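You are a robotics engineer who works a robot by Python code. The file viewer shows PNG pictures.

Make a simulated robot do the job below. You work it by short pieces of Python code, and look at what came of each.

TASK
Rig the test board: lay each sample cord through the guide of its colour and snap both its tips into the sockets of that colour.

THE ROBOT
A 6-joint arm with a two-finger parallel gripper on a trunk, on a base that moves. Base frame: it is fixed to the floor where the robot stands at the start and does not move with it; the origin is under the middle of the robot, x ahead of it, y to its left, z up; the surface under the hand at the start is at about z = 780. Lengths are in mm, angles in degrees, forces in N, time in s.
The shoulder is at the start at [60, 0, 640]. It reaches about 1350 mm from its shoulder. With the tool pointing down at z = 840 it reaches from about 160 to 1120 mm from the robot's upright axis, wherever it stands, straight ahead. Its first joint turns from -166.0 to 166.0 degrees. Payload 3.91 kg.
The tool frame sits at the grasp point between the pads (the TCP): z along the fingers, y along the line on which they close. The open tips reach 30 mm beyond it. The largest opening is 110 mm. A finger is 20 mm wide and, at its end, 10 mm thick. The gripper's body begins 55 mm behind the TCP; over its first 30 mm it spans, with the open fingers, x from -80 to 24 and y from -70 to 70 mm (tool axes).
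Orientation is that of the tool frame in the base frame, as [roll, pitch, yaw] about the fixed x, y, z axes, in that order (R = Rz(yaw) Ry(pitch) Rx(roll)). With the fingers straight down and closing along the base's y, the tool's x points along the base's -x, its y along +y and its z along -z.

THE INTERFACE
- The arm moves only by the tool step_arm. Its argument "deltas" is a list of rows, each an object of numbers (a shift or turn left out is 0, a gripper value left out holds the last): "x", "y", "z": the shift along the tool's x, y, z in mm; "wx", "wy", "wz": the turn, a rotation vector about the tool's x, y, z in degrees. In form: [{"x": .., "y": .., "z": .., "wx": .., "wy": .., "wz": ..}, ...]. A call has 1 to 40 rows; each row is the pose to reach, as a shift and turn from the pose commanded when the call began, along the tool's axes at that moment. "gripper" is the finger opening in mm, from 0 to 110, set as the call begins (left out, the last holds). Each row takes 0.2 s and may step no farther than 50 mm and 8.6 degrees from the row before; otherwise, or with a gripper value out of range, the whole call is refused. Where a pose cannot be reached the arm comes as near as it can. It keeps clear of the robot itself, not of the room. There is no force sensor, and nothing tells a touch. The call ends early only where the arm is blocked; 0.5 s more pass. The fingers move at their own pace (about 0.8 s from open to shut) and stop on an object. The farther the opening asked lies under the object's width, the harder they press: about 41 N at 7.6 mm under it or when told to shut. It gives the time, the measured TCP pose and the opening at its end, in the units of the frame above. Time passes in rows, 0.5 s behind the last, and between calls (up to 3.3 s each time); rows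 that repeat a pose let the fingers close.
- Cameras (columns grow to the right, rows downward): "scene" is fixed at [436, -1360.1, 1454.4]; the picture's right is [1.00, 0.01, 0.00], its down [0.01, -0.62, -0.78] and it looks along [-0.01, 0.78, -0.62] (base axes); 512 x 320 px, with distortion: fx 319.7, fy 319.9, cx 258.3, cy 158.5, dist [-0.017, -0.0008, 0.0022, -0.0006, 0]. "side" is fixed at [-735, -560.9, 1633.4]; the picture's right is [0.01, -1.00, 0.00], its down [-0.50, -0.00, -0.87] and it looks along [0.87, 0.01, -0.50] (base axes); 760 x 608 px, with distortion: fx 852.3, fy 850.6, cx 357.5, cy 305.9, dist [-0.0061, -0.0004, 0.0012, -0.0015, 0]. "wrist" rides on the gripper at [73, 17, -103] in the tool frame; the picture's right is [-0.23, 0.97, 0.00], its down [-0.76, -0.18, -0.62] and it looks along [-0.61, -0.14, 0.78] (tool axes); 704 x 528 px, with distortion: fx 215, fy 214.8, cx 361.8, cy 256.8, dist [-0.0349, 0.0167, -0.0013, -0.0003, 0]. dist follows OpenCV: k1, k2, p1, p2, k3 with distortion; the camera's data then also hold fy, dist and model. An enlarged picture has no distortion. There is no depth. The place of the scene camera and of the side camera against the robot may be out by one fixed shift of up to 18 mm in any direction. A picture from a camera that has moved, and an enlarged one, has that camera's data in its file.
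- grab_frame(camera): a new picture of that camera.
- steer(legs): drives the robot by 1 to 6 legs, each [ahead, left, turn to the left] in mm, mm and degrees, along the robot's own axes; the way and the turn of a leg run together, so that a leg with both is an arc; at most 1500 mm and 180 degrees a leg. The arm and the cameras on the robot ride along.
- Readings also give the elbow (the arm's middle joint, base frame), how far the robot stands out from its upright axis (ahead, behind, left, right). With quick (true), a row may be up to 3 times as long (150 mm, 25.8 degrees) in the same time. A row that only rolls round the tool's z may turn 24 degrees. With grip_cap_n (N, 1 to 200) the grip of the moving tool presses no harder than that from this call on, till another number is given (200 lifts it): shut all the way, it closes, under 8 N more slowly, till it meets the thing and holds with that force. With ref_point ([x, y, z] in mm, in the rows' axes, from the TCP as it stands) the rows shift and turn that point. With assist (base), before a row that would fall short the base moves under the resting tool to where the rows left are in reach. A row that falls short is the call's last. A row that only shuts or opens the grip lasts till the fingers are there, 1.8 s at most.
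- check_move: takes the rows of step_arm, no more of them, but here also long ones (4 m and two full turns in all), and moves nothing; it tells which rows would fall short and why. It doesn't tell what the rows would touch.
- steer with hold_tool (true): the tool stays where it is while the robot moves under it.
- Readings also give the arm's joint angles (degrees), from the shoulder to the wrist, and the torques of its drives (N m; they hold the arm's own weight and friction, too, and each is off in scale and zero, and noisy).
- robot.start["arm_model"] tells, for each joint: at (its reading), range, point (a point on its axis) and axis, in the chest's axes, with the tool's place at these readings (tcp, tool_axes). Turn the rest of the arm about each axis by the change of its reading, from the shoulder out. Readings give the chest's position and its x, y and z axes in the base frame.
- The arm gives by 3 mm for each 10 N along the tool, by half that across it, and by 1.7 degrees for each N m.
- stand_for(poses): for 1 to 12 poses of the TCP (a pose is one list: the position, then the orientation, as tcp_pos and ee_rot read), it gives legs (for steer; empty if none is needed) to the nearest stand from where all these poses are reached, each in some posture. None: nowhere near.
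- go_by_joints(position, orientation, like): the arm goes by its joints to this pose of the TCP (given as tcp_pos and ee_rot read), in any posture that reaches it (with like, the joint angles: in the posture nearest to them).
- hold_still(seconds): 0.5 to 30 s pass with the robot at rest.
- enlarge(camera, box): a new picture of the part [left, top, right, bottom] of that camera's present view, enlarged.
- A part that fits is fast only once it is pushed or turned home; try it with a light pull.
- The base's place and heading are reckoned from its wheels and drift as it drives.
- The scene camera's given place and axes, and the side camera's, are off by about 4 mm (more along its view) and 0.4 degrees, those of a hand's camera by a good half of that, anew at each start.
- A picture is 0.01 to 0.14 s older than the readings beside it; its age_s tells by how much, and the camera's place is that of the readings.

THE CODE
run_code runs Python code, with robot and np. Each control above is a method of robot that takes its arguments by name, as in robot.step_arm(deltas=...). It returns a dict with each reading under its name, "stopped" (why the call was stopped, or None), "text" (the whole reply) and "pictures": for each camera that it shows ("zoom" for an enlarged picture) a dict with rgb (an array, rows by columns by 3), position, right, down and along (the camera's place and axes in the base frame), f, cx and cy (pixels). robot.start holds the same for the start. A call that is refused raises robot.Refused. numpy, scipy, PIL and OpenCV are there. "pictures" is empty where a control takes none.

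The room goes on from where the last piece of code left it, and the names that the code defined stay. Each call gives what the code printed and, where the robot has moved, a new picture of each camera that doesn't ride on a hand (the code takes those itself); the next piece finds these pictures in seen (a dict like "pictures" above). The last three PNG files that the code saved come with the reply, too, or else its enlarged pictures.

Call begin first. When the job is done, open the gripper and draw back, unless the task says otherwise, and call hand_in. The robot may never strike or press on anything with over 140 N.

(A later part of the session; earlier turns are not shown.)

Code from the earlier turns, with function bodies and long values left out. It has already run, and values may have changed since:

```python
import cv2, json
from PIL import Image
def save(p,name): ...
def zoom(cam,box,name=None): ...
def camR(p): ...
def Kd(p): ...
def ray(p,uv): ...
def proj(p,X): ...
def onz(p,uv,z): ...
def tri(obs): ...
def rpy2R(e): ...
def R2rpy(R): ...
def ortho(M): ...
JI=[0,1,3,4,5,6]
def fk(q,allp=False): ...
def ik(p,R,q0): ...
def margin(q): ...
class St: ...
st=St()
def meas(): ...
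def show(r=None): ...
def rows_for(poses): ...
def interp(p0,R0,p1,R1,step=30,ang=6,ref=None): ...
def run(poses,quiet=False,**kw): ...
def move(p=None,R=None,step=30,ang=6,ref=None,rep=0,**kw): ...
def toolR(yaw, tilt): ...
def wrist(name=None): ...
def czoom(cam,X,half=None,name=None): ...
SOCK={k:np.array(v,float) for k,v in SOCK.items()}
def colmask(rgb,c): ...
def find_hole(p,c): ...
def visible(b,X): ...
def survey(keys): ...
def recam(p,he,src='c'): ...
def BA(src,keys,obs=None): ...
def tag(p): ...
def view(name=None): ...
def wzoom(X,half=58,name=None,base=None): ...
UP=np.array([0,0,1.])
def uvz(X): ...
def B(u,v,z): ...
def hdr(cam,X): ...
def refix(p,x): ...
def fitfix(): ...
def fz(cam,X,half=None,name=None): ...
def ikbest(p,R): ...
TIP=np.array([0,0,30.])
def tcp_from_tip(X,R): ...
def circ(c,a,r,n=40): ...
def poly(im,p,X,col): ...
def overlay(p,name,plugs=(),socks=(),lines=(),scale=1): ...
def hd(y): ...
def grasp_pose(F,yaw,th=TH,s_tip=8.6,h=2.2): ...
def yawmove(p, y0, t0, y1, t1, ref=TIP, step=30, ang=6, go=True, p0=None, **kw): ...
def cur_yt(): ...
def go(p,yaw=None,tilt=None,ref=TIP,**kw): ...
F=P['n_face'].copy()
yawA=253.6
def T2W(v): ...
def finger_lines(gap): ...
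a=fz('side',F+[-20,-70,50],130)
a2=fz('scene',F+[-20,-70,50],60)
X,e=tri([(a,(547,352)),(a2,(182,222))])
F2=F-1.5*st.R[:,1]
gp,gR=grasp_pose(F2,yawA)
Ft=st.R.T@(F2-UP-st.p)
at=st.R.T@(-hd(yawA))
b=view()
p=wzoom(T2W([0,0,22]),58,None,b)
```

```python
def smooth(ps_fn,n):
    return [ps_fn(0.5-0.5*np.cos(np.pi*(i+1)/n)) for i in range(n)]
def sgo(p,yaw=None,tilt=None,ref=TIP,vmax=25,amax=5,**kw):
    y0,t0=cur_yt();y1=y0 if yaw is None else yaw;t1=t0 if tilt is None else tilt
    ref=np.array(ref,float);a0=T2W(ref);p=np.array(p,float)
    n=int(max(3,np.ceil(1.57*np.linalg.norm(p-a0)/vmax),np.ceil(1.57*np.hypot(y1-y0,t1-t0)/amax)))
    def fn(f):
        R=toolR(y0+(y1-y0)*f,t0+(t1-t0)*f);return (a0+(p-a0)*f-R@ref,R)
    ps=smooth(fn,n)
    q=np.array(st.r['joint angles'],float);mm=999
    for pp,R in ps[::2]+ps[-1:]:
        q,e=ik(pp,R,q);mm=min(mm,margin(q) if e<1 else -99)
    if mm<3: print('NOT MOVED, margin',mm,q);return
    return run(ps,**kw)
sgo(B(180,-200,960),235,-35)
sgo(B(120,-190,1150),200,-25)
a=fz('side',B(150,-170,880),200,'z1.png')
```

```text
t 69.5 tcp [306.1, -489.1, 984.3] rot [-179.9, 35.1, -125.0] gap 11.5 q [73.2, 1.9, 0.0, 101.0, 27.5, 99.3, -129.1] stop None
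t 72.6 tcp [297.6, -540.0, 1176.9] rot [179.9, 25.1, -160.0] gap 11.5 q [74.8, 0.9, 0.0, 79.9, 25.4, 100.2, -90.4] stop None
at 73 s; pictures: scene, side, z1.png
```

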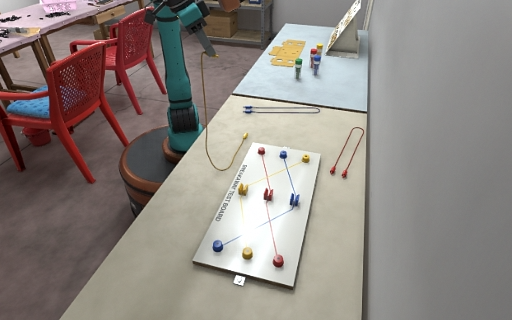

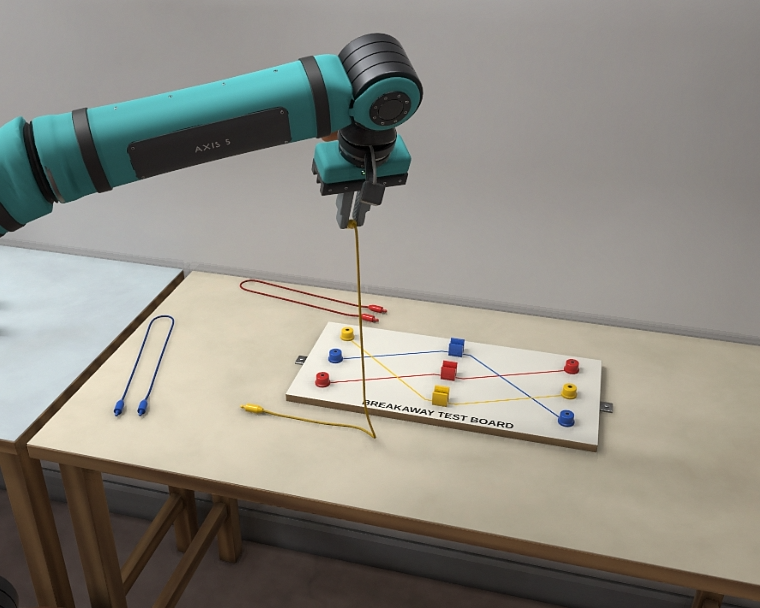

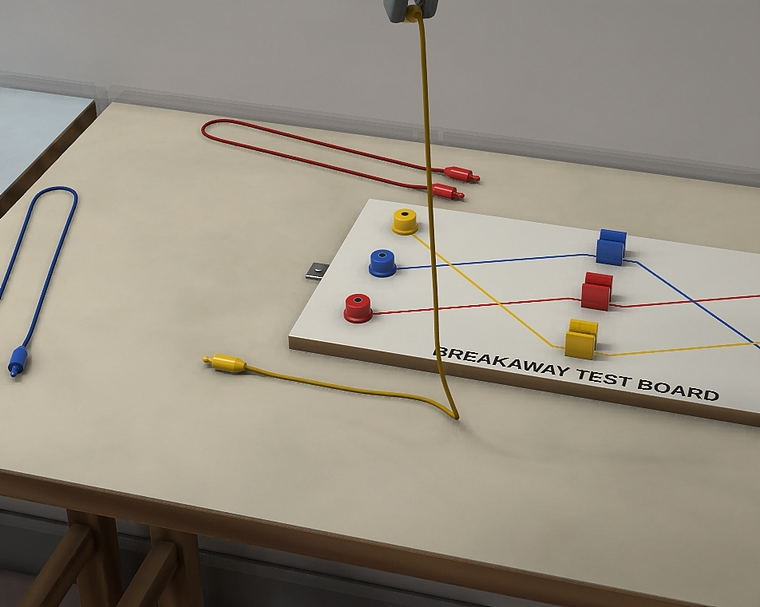

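```python
sgo(B(70,-130,1240),110,-10)
a=fz('side',B(150,-170,880),200,'z1.png');a=fz('scene',B(150,-130,850),80,'z2.png');w=view('w.png')
```

```text
t 79.6 tcp [351.7, -594.6, 1270.0] rot [179.9, 10.3, 109.9] gap 11.5 q [63.6, 8.7, 0.0, 58.5, -1.0, 102.4, 6.1] stop None
at 80 s; pictures: scene, side, z1.png, z2.png, w.png
```

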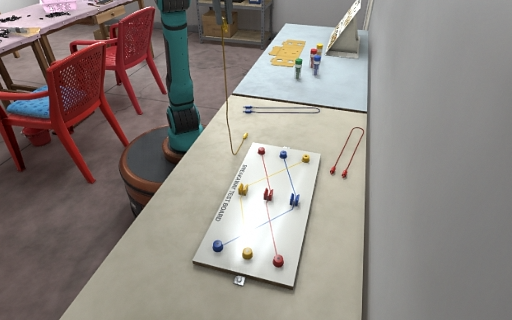

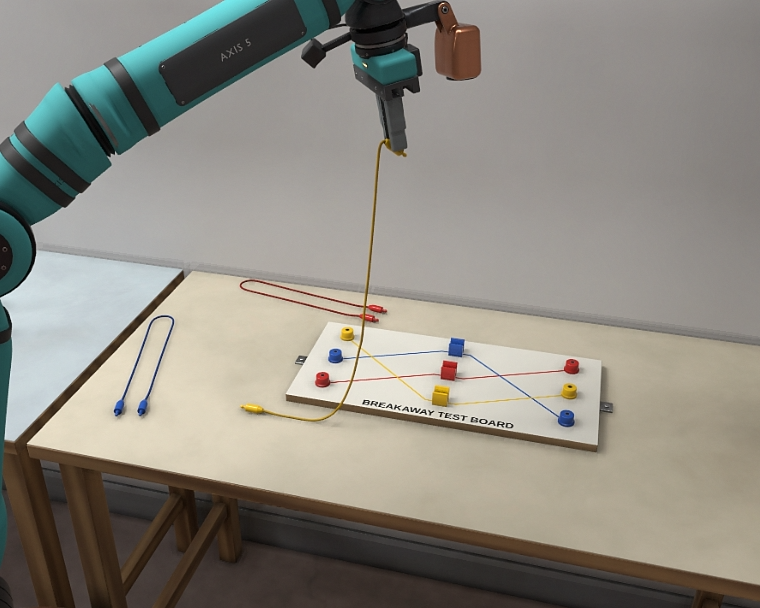

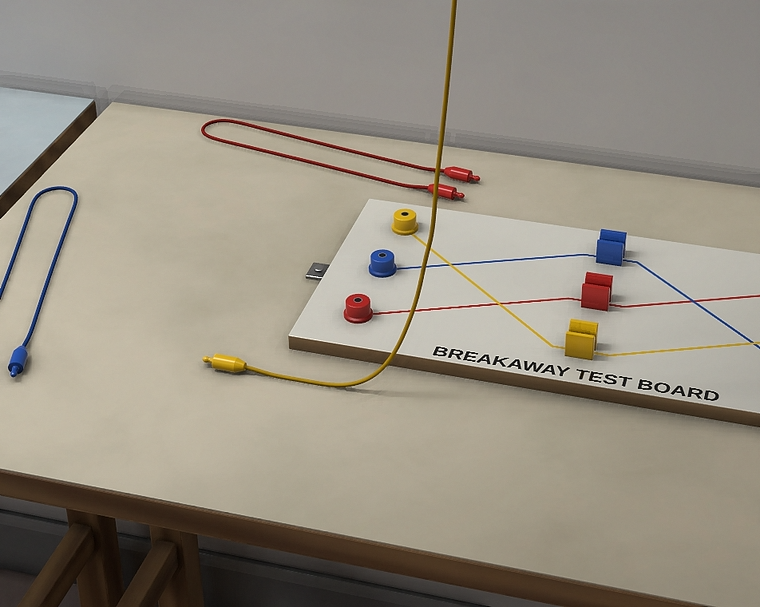

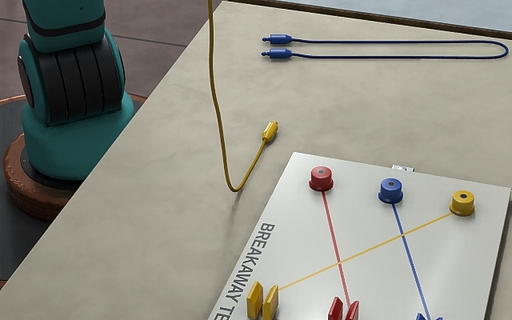

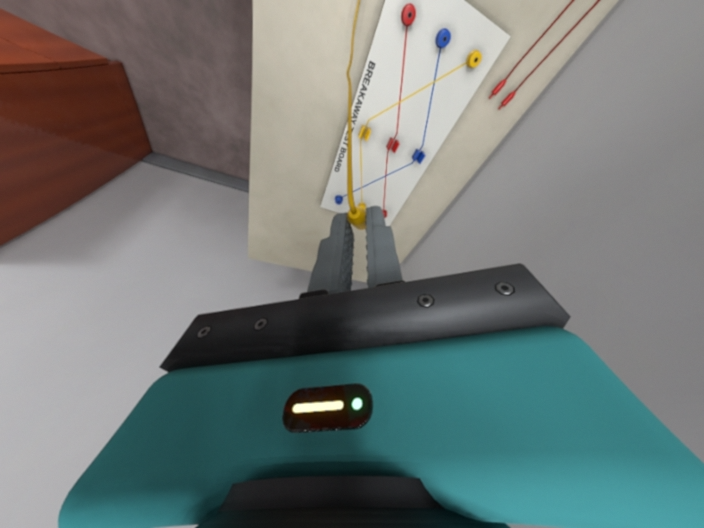

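```python
sgo(B(55,-60,1200),85,-5,vmax=15)
sgo(B(-19,-41,1120),80,0,vmax=15)
def lookguide(X,hs=110,hc=43):
    a=fz('side',X,hs,'z1.png');b=fz('scene',X,hc,'z2.png');return a,b
a,a2=lookguide(B(50,-90,830),130,50)
wzoom(B(50,-80,800),90,'z3.png');
```

```text
t 82.2 tcp [419.8, -629.9, 1229.5] rot [179.8, 4.9, 84.8] gap 11.5 q [59.6, 16.4, 0.0, 52.3, -2.7, 106.9, 34.7] stop None
t 85.3 tcp [417.0, -707.2, 1149.5] rot [179.9, 0.0, 80.1] gap 11.5 q [63.3, 22.8, 0.0, 51.7, 0.1, 105.2, 36.7] stop None
at 86 s; pictures: scene, side, z1.png, z2.png, z3.png
```

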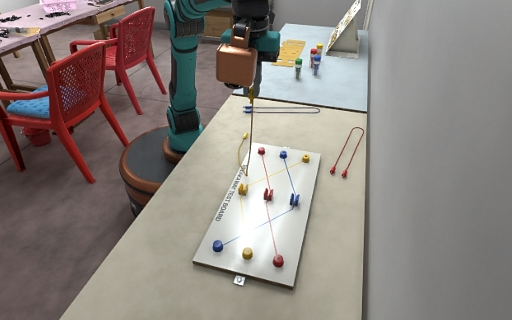

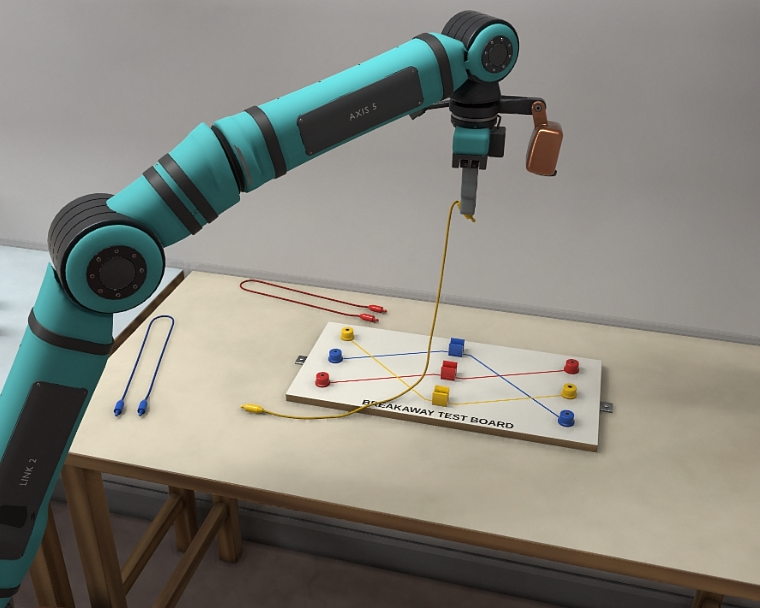

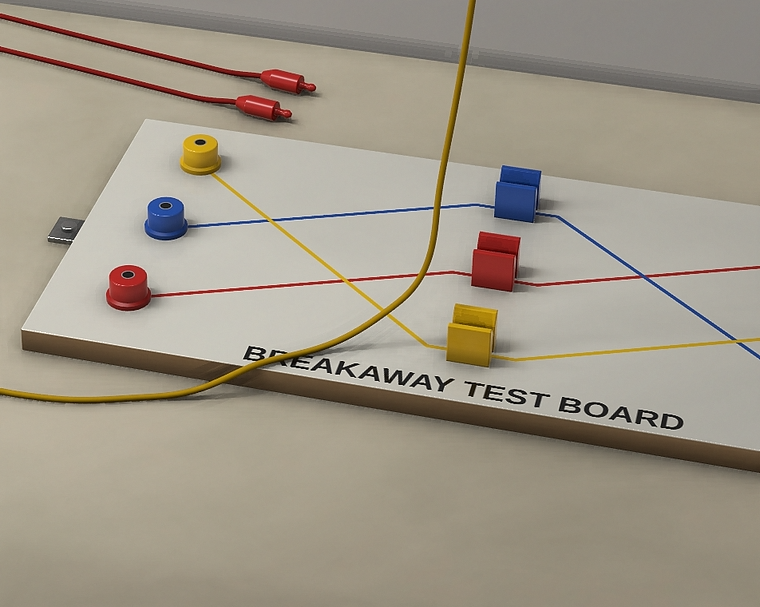

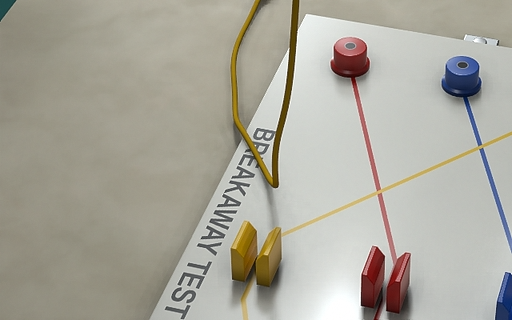

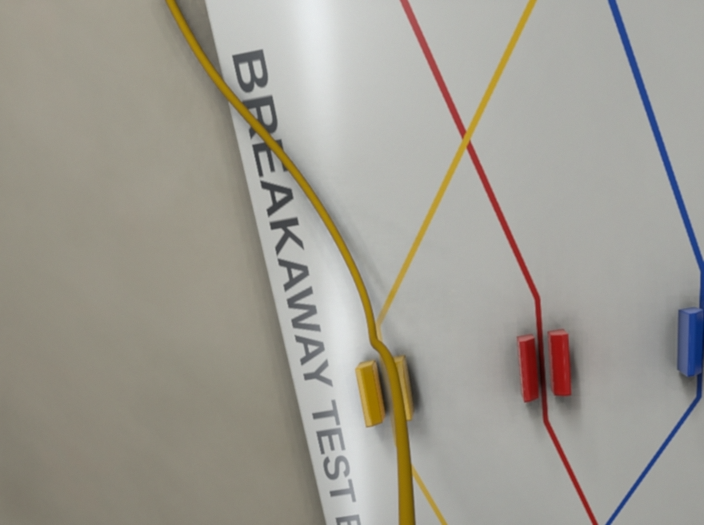

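```python
sgo(B(-69,-66,1080),76,0,vmax=12)
sgo(B(-100,-74,1055),75,0,vmax=12)
a,a2=lookguide(B(10,-75,820),80,43)
wzoom(B(10,-75,800),60,'z3.png');
```

```text
t 87.9 tcp [380.0, -751.7, 1111.7] rot [-179.9, 0.0, 75.8] gap 11.5 q [67.0, 24.2, 0.0, 53.8, 0.0, 101.9, 37.2] stop None
t 89.8 tcp [364.4, -777.6, 1085.6] rot [-179.8, 0.0, 75.3] gap 11.5 q [68.7, 25.8, 0.0, 54.1, 0.0, 100.1, 36.0] stop None
at 90 s; pictures: scene, side, z1.png, z2.png, z3.png
```

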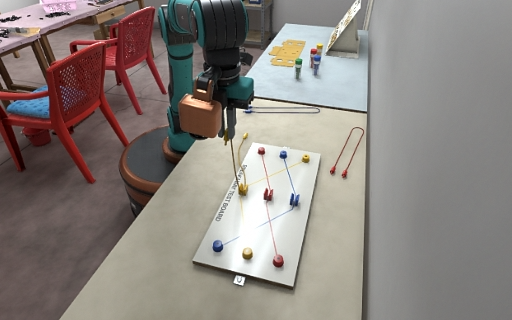

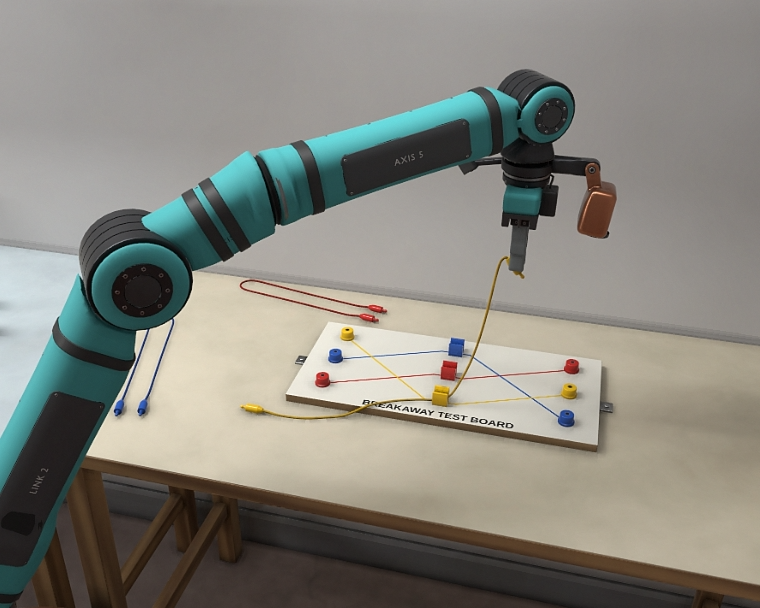

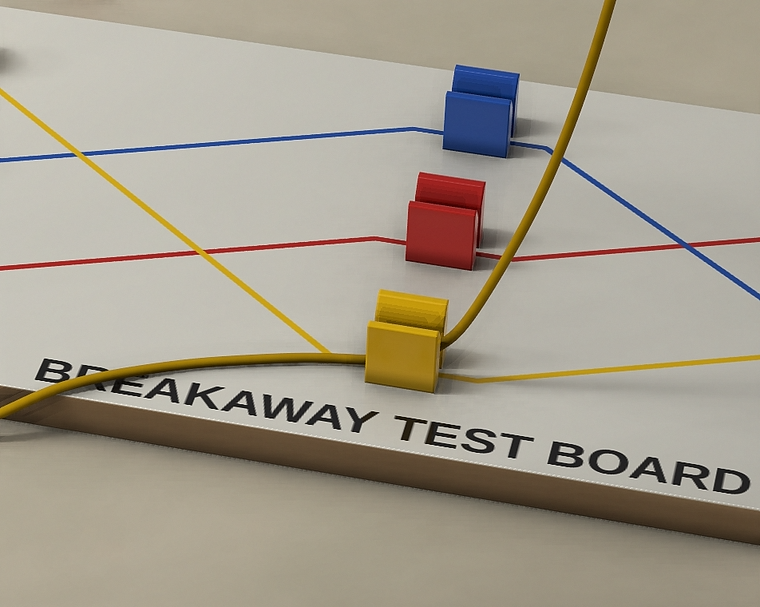

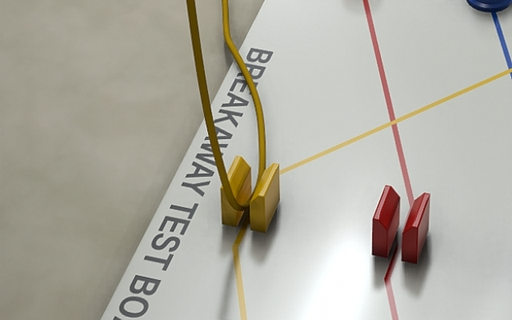

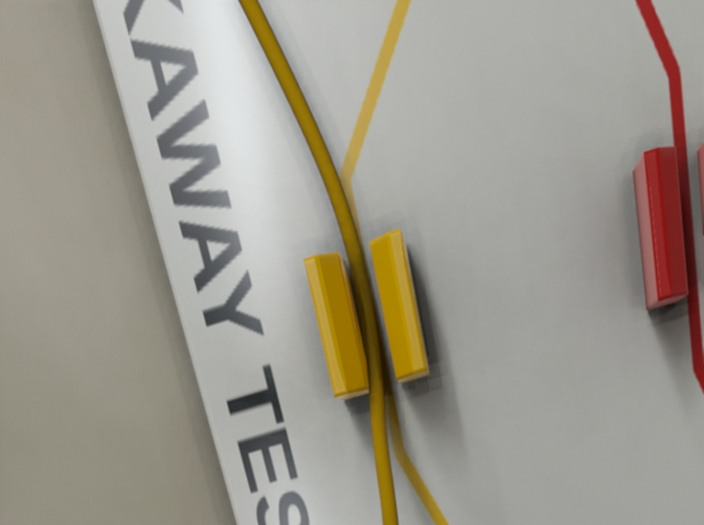

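```python
sgo(B(-140,-58,990),60,10,vmax=12)
sgo(B(-172,-28,925),35,28,vmax=12)
YI=22
sgo(SOCK['yR']+[0,0,55],YI,40,ref=Ft,vmax=10)
def ins_look(k,half=None):
    X=SOCK[k];pl=[(T2W(Ft),st.R@at)];mid=(X+T2W(Ft))/2
    w=wzoom(mid,58);overlay(w,'z1.png',pl,[X])
    a=fz('side',mid);overlay(a,'z2.png',pl,[X])
    c=fz('scene',mid);overlay(c,'z3.png',pl,[X],scale=1.5)
    return w,a,c
w,a,c=ins_look('yR')
```

```text
t 92.5 tcp [367.4, -824.5, 1020.7] rot [179.9, -9.9, 59.8] gap 11.5 q [71.4, 32.8, 0.0, 50.1, 7.7, 103.3, 50.2] stop None
t 95.2 tcp [377.9, -867.7, 951.8] rot [-179.8, -27.9, 35.0] gap 11.5 q [75.5, 38.1, 0.0, 50.3, 26.5, 100.7, 72.3] stop None
t 97.7 tcp [389.7, -901.9, 898.8] rot [179.7, -40.0, 22.1] gap 11.5 q [77.8, 40.2, 0.0, 54.7, 39.4, 92.0, 79.0] stop None
at 98 s; pictures: scene, side, z1.png, z2.png, z3.png
```

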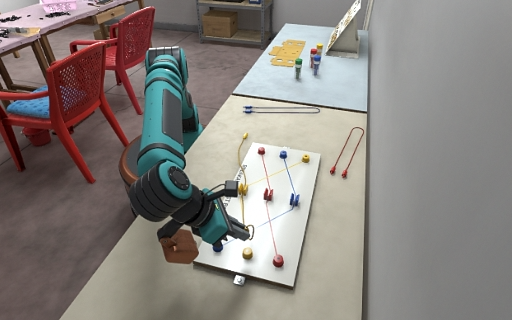

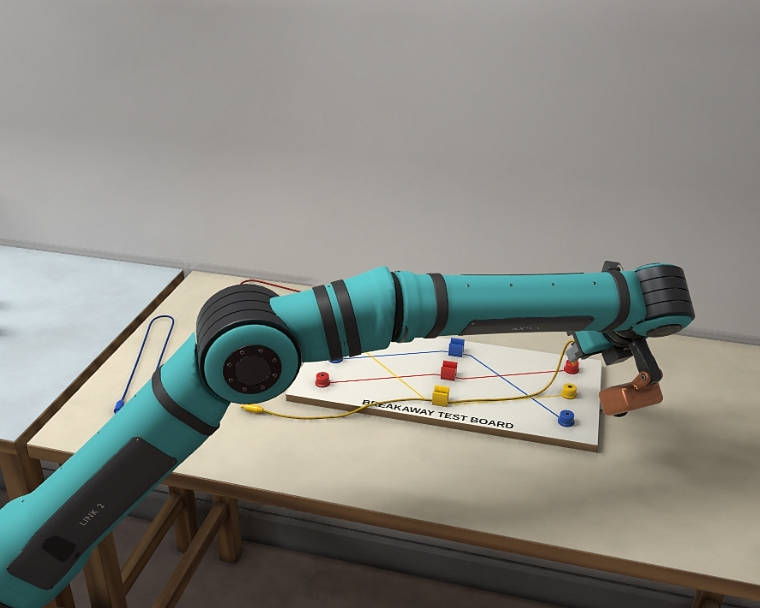

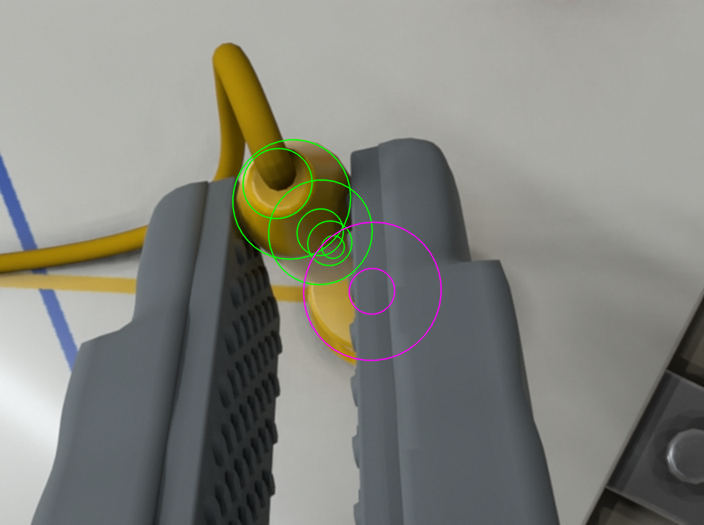

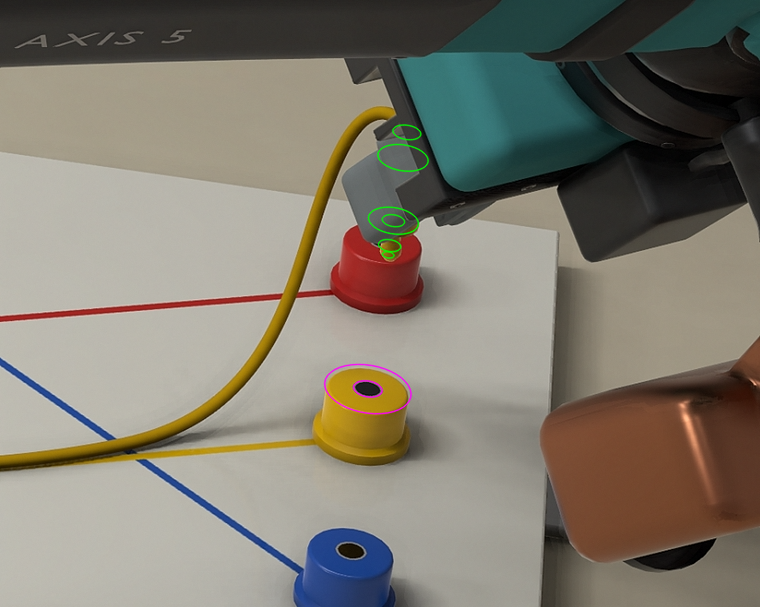

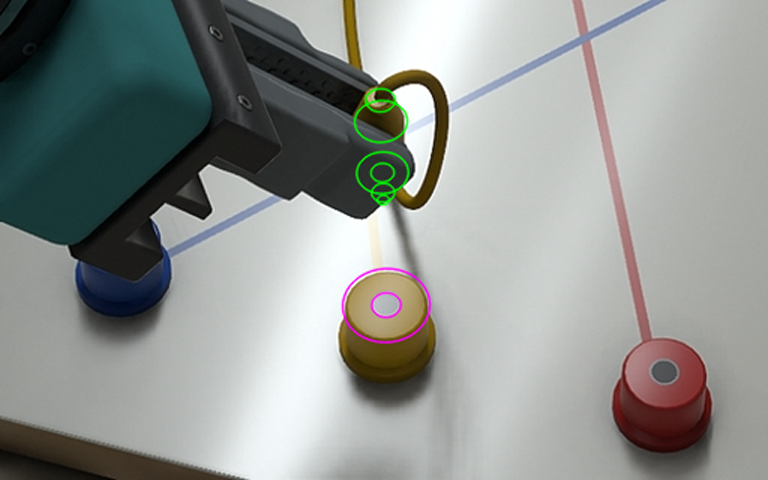

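```python
def refine_socket(k,h=30,d=24):
    y,t=cur_yt();sgo(SOCK[k]+[0,0,h]+hd(y)*(-d),ref=Ft,vmax=10,quiet=True)
    p=wzoom(SOCK[k],58);e=find_hole(p,k[0])
    X=onz(p,e[0],SOCK[k][2]) if e else None
    print('hole',e,X,None if X is None else X-SOCK[k]);return X,p
X,p=refine_socket('yR',40,26)
overlay(p,'z1.png',[(T2W(Ft),st.R@at)],[SOCK['yR']])
cop=[T2W([[-122,-35,-50],[-122,35,-50],[-81,35,-52],[-81,-35,-52],[-122,-35,-50]])]
print(uvz(cop[0]))
a=fz('side',T2W([-100,0,-50]),80);overlay(a,'z2.png',lines=cop)
c=fz('scene',T2W([-100,0,-50]),50);overlay(c,'z3.png',lines=cop,scale=1.5);
```

```text
hole ((350.45697021484375, 261.9253234863281), (50.656158447265625, 52.02604293823242), 41.804691314697266) [ 412.68 -895.25  811.07] [ 0.56 -0.12  0.  ]
[[-276.9  -159.04  842.53]
 [-332.64 -116.7   842.53]
 [-314.42  -92.71  870.42]
 [-258.68 -135.05  870.42]
 [-276.9  -159.04  842.53]]
at 99 s; pictures: scene, side, z1.png, z2.png, z3.png
```

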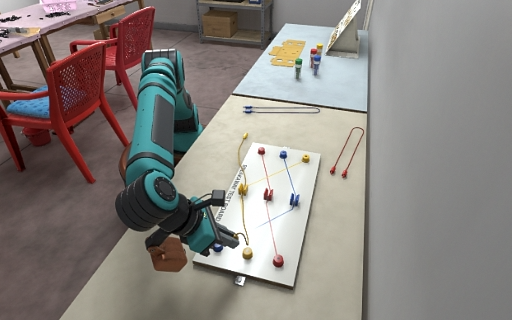

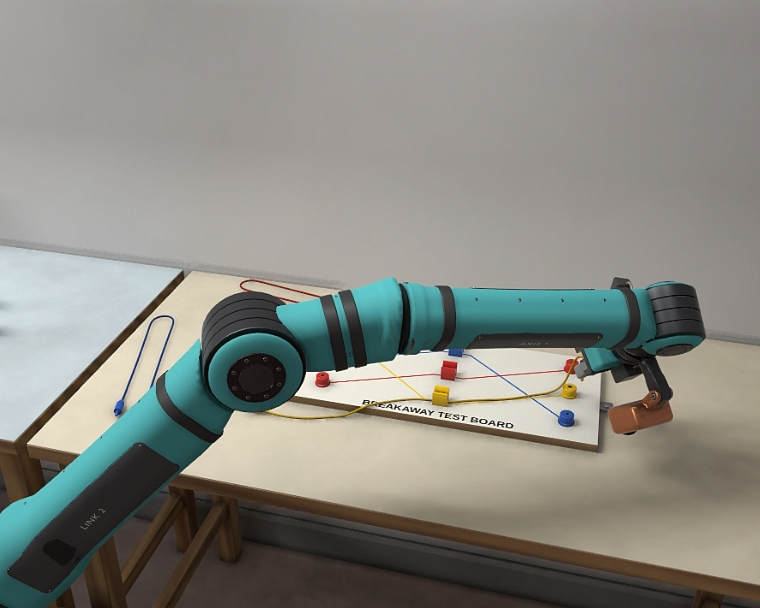

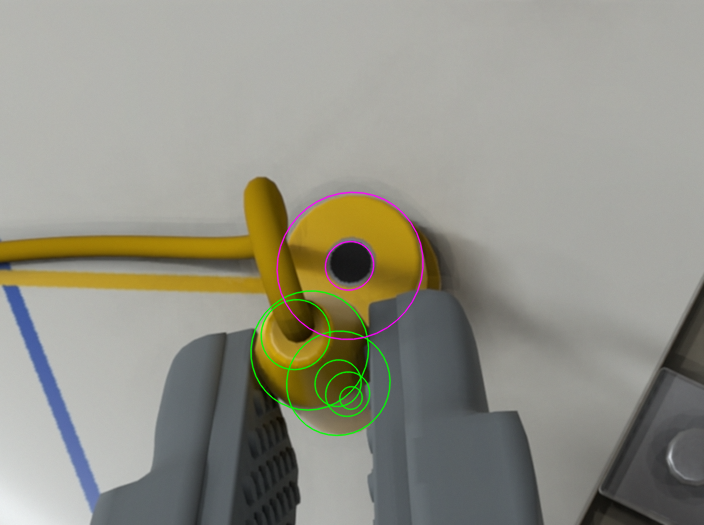

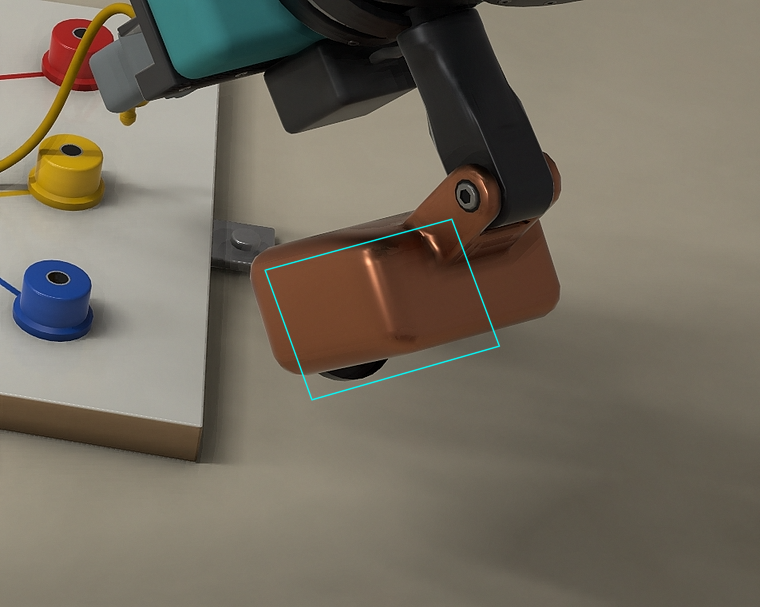

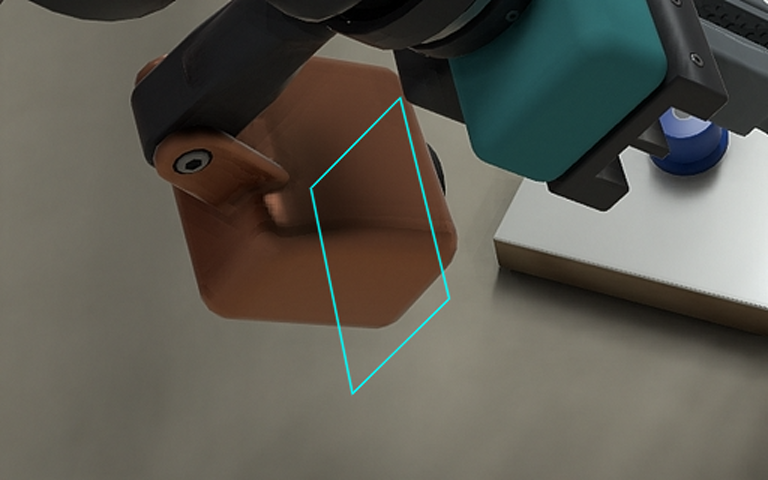

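```python
Xs=X.copy()
sgo(Xs+[0,0,25],ref=Ft,vmax=10,quiet=True)
sgo(Xs+[0,0,14],ref=Ft,vmax=5)
w,a,c=ins_look('yR')
def crop(p,X,name,half=70,sc=4,im=None):
    uv=proj(p,X);im=p['rgb'] if im is None else im
    x0=int(np.clip(uv[0]-half,0,im.shape[1]-2*half));y0=int(np.clip(uv[1]-half,0,im.shape[0]-2*half))
    out=cv2.resize(im[y0:y0+2*half,x0:x0+2*half],None,fx=sc,fy=sc,interpolation=cv2.INTER_CUBIC)
    if name: Image.fromarray(out).save(name)
    return out
def duo(a,c,X,name):
    Image.fromarray(np.hstack([crop(a,X,None,75,4),crop(c,X,None,60,5)])).save(name)
duo(a,c,Xs+[0,0,5],'z4.png')
```

```text
t 101.8 tcp [389.0, -903.8, 857.8] rot [179.7, -40.0, 22.1] gap 11.5 q [77.7, 40.6, 0.0, 58.4, 39.4, 89.0, 76.5] stop None
at 102 s; pictures: scene, side, z2.png, z3.png, z4.png
```

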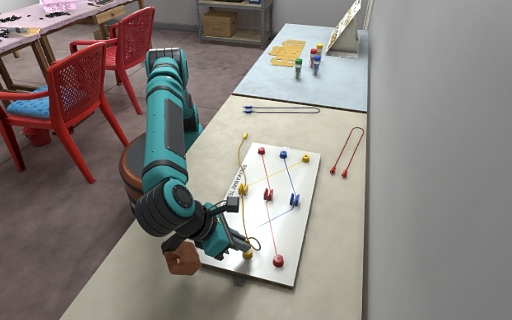

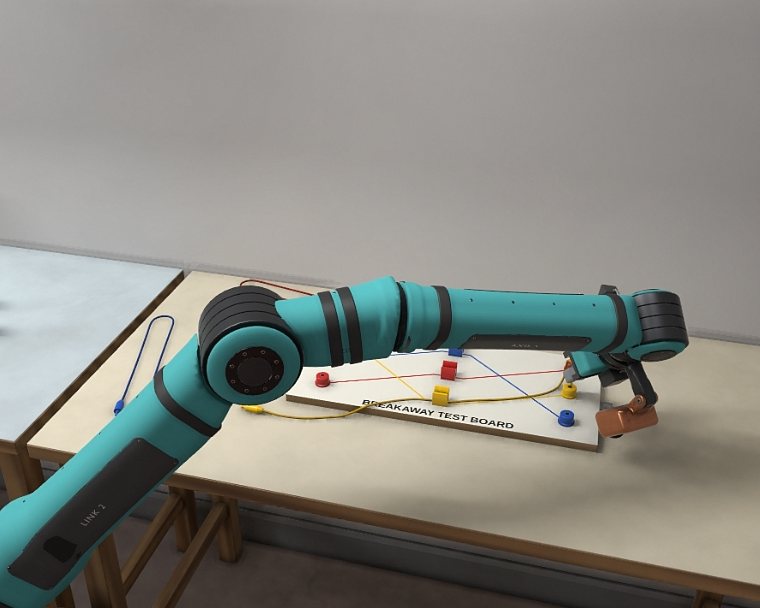

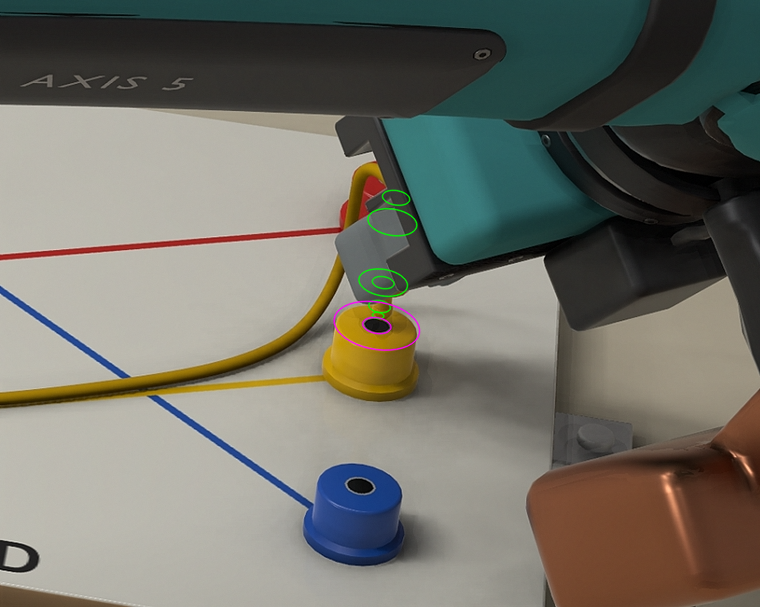

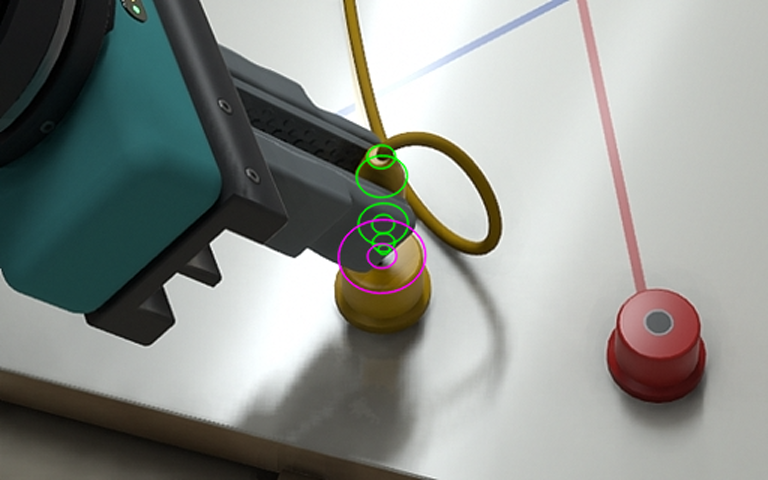

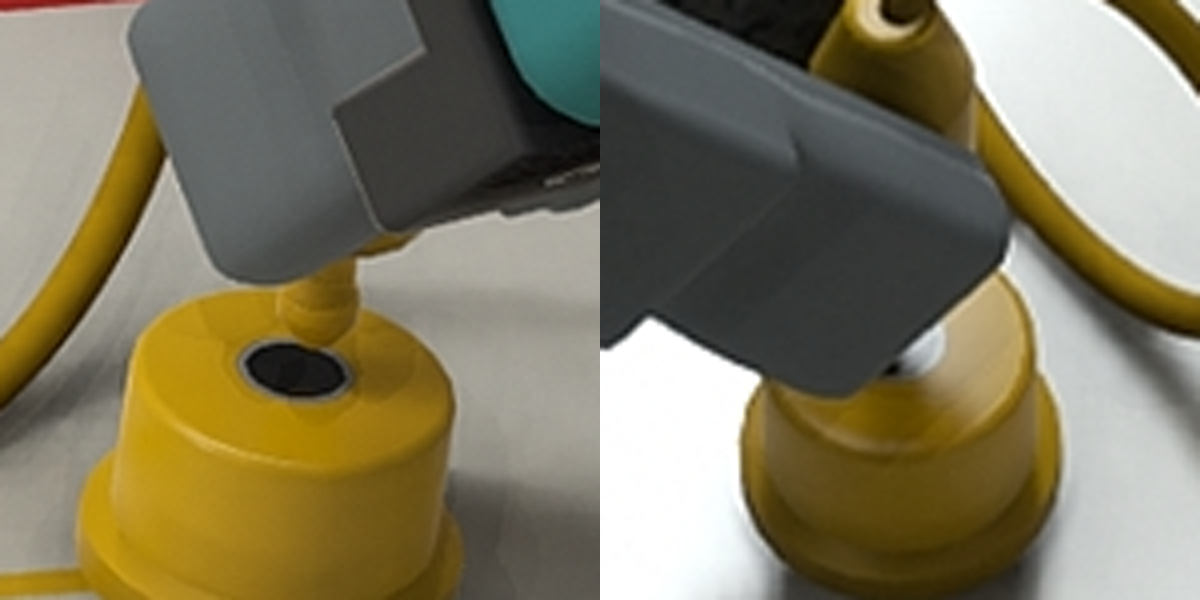

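```python
def jac(q):
    J=[];p0,R0=fk(q)
    for i in JI:
        qq=np.array(q,float);qq[i]+=0.01;p1,R1=fk(qq);J.append((p1+R1@Ft-p0-R0@Ft)/np.radians(0.01)/1000)
    return np.array(J)
def force(t0):
    dt=(np.array(st.r['joint torques'])-np.array(t0))[JI];J=jac(st.r['joint angles'])
    return -np.linalg.lstsq(J,dt,rcond=None)[0]
Xs=Xs+[0,0.6,0]
sgo(Xs+[0,0,12.5],ref=Ft,vmax=3);t0=st.r['joint torques'];print(t0)
tiles=[]
for h in [9,6,3]:
    move(Xs+[0,0,h]-st.R@Ft,step=1.5);print(h,force(t0),st.r['joint torques'])
    a=fz('side',Xs);tiles.append(crop(a,Xs+[0,0,5],None,70,3))
Image.fromarray(np.hstack(tiles)).save('z1.png')
overlay(wzoom(T2W(Ft),58),'z2.png',[(T2W(Ft),st.R@at)],[Xs]);
```

```text
t 102.5 tcp [390.0, -901.8, 857.1] rot [179.7, -40.0, 22.1] gap 11.5 q [77.7, 40.6, 0.0, 58.5, 39.4, 88.8, 76.4] stop None
[0.7, -59.96, 0.11, -20.36, 0.92, -0.09, 0.2]
t 103.3 tcp [388.9, -901.7, 852.6] rot [179.7, -40.0, 22.1] gap 11.5 q [77.7, 40.5, 0.0, 58.9, 39.4, 88.5, 76.2] stop None
9 [0.27 0.61 1.77] [1.12, -58.19, 0.14, -19.61, 0.44, -0.27, 0.17]
t 104.0 tcp [390.1, -901.1, 850.2] rot [179.8, -40.1, 22.0] gap 11.5 q [77.8, 40.7, 0.0, 59.1, 39.6, 88.5, 76.0] stop None
6 [0.21 0.84 3.48] [1.13, -56.39, 0.11, -19.04, 0.11, -0.04, 0.22]
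t 104.8 tcp [390.3, -902.8, 848.9] rot [179.8, -40.1, 22.0] gap 11.5 q [77.7, 40.7, 0.0, 59.1, 39.6, 88.4, 75.9] stop None
3 [0.47 0.03 7.67] [1.14, -52.79, 0.11, -16.22, -0.25, -0.49, 0.2]
at 105 s; pictures: scene, side, z1.png, z2.png
```

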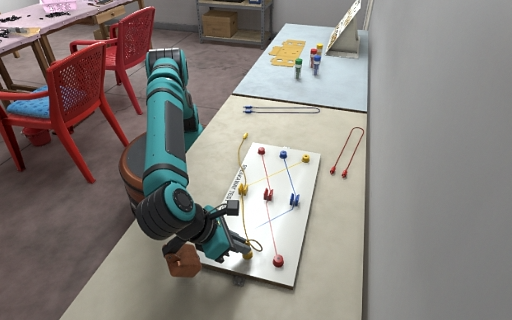

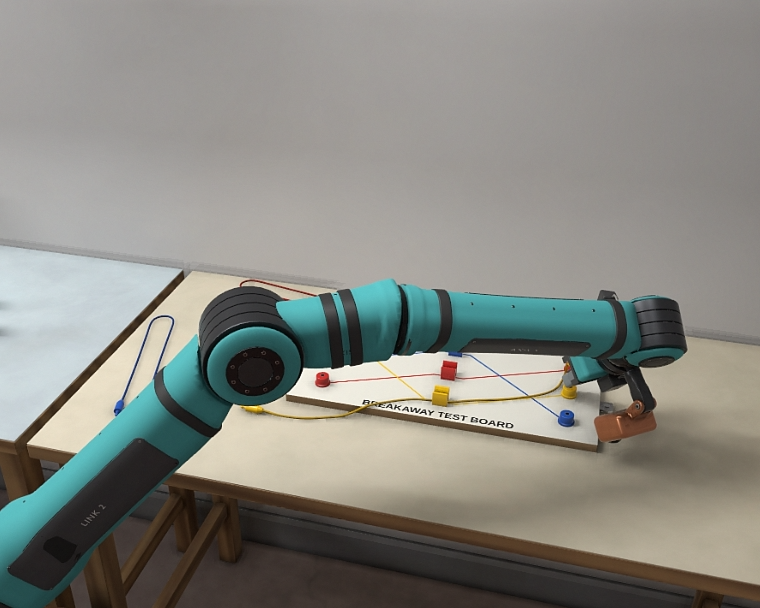

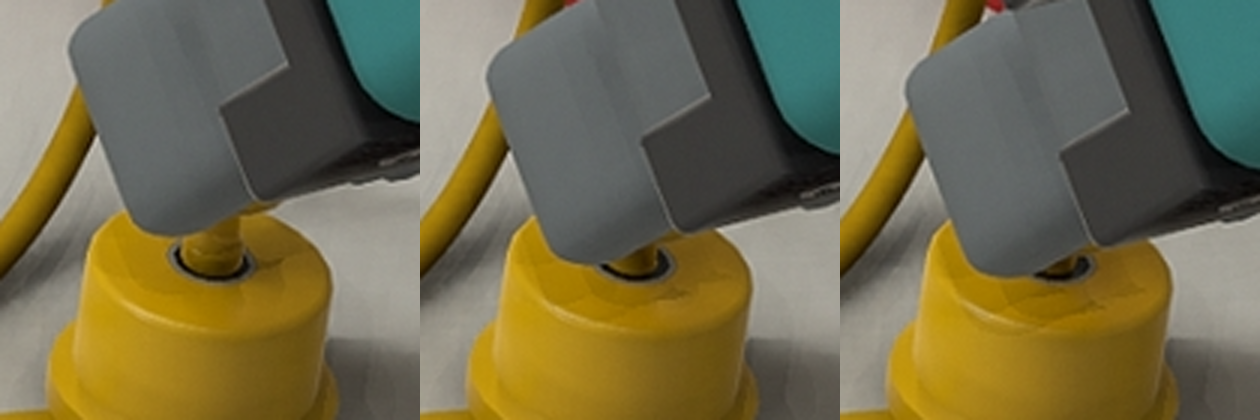

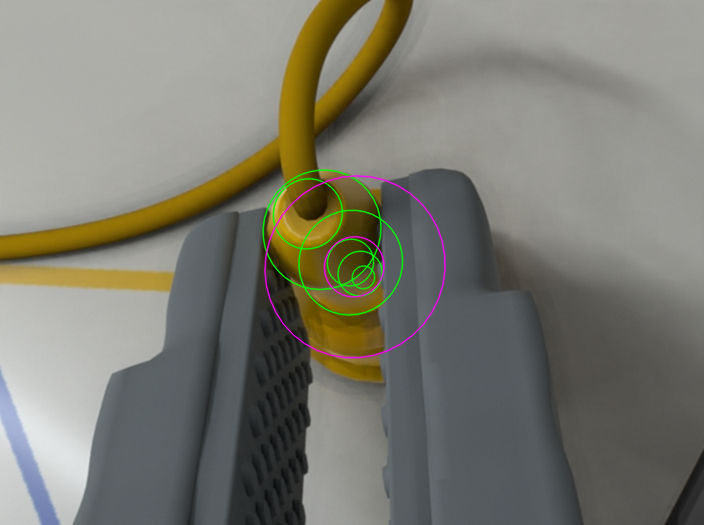

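```python
def track(a0,a1,uv,half=22):
    x,y=int(uv[0]),int(uv[1]);T=cv2.resize(a0['rgb'][y-half:y+half,x-half:x+half],None,fx=4,fy=4,interpolation=cv2.INTER_CUBIC)
    m=55;I=cv2.resize(a1['rgb'][y-half-m:y+half+m,x-half-m:x+half+m],None,fx=4,fy=4,interpolation=cv2.INTER_CUBIC)
    r=cv2.matchTemplate(I,T,cv2.TM_CCOEFF_NORMED);j,i=np.unravel_index(r.argmax(),r.shape);return np.array([i/4-m,j/4-m])
a0=a;uv0=proj(a0,Xs+[0,0,5])+[10,-25];pz=proj(a0,Xs)[1]-proj(a0,Xs+UP)[1]
tiles=[]
for h in [1.5,0,-1.5]:
    move(Xs+[0,0,h]-st.R@Ft,step=1.5,quiet=True)
    a=fz('side',Xs);tiles.append(crop(a,Xs+[0,0,5],None,70,3));print(h,force(t0),'travel',track(a0,a,uv0)/pz,st.r['tcp_pos'])
Image.fromarray(np.hstack(tiles)).save('z1.png')
overlay(wzoom(T2W(Ft),58),'z2.png',[(T2W(Ft),st.R@at)],[Xs]);
```

```text
1.5 [-1.33  1.23  8.66] travel [-0.08  0.75] [390.2, -902.8, 848.6]
0 [0.19 0.39 7.98] travel [-0.25  3.68] [390.4, -902.6, 846.1]
-1.5 [1.05 0.75 8.08] travel [-0.42  4.02] [390.4, -902.6, 845.9]
at 106 s; pictures: scene, side, z1.png, z2.png
```

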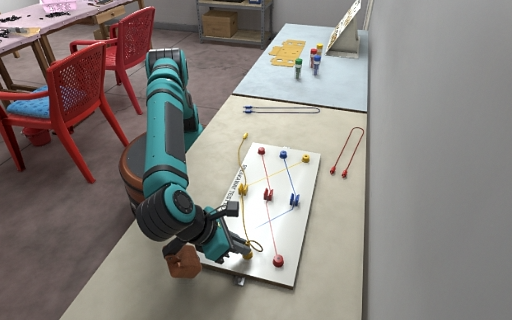

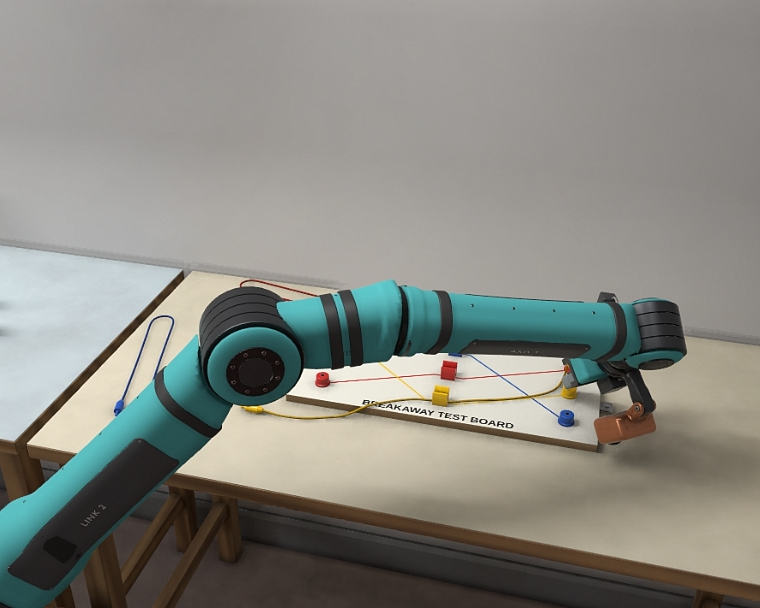

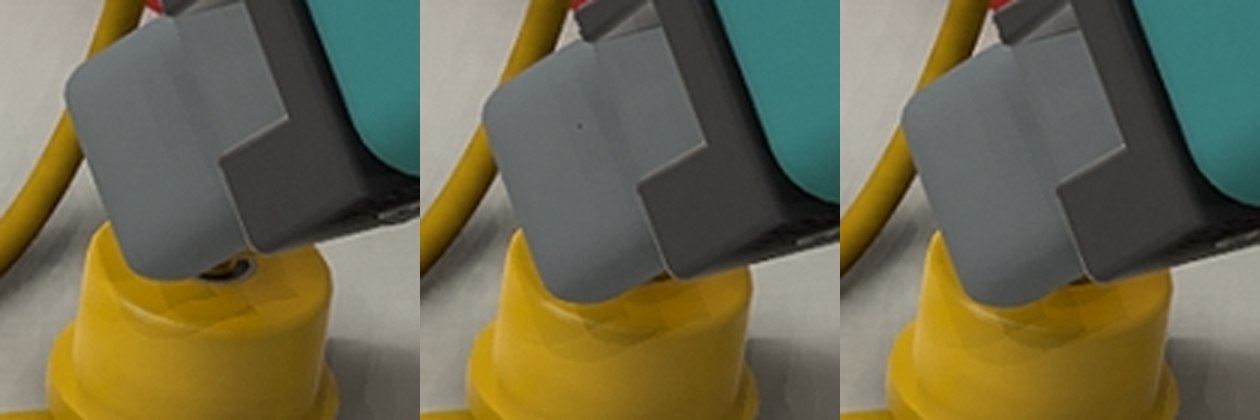

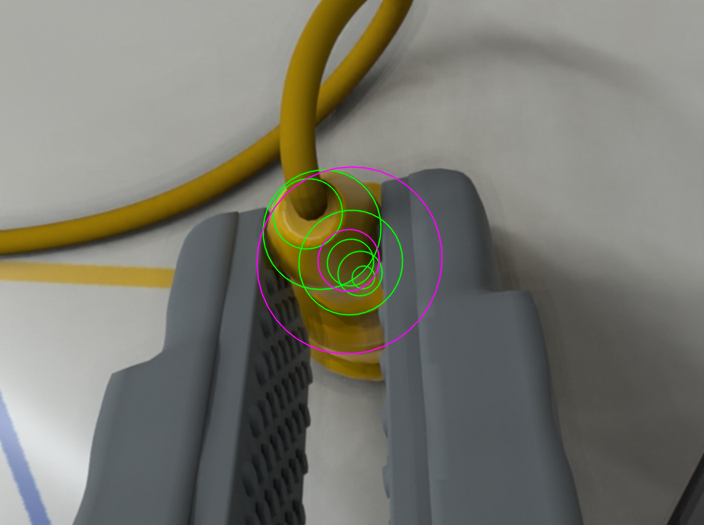

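```python
for h in [-3,0,1.5,0.3]:
    move(Xs+[0,0,h]-st.R@Ft,step=1.5,quiet=True)
    a=fz('side',Xs);print(h,force(t0),'travel',track(a0,a,uv0)/pz,st.r['tcp_pos'])
move(gripper=26,rep=2)
sgo(T2W(TIP)-st.R[:,2]*45+[0,0,10],vmax=8)
a=fz('side',Xs+[0,0,10]);c=fz('scene',Xs+[0,0,10]);duo(a,c,Xs+[0,0,10],'z1.png')
overlay(a,'z2.png',[(SOCK['yR'],-UP)]);overlay(wzoom(Xs+[0,0,10],58),'z3.png');
```

```text
-3 [0.86 1.32 8.17] travel [-0.67  5.94] [390.2, -902.5, 844.9]
0 [0.36 2.22 3.49] travel [-0.59  5.86] [390.3, -902.5, 844.8]
1.5 [0.42 1.08 1.07] travel [-0.59  5.53] [390.4, -902.5, 844.9]
0.3 [ 0.85 -0.06  1.5 ] travel [-0.67  5.27] [390.5, -902.5, 844.9]
t 109.0 tcp [389.4, -902.4, 843.2] rot [-180.0, -40.0, 22.0] gap 25.7 q [77.7, 40.7, 0.0, 59.7, 39.4, 88.0, 75.7] stop None
t 111.5 tcp [361.6, -912.8, 887.8] rot [-180.0, -40.0, 22.0] gap 25.7 q [79.4, 41.0, 0.0, 54.5, 39.2, 92.8, 77.5] stop None
at 111 s; pictures: scene, side, z1.png, z2.png, z3.png
```

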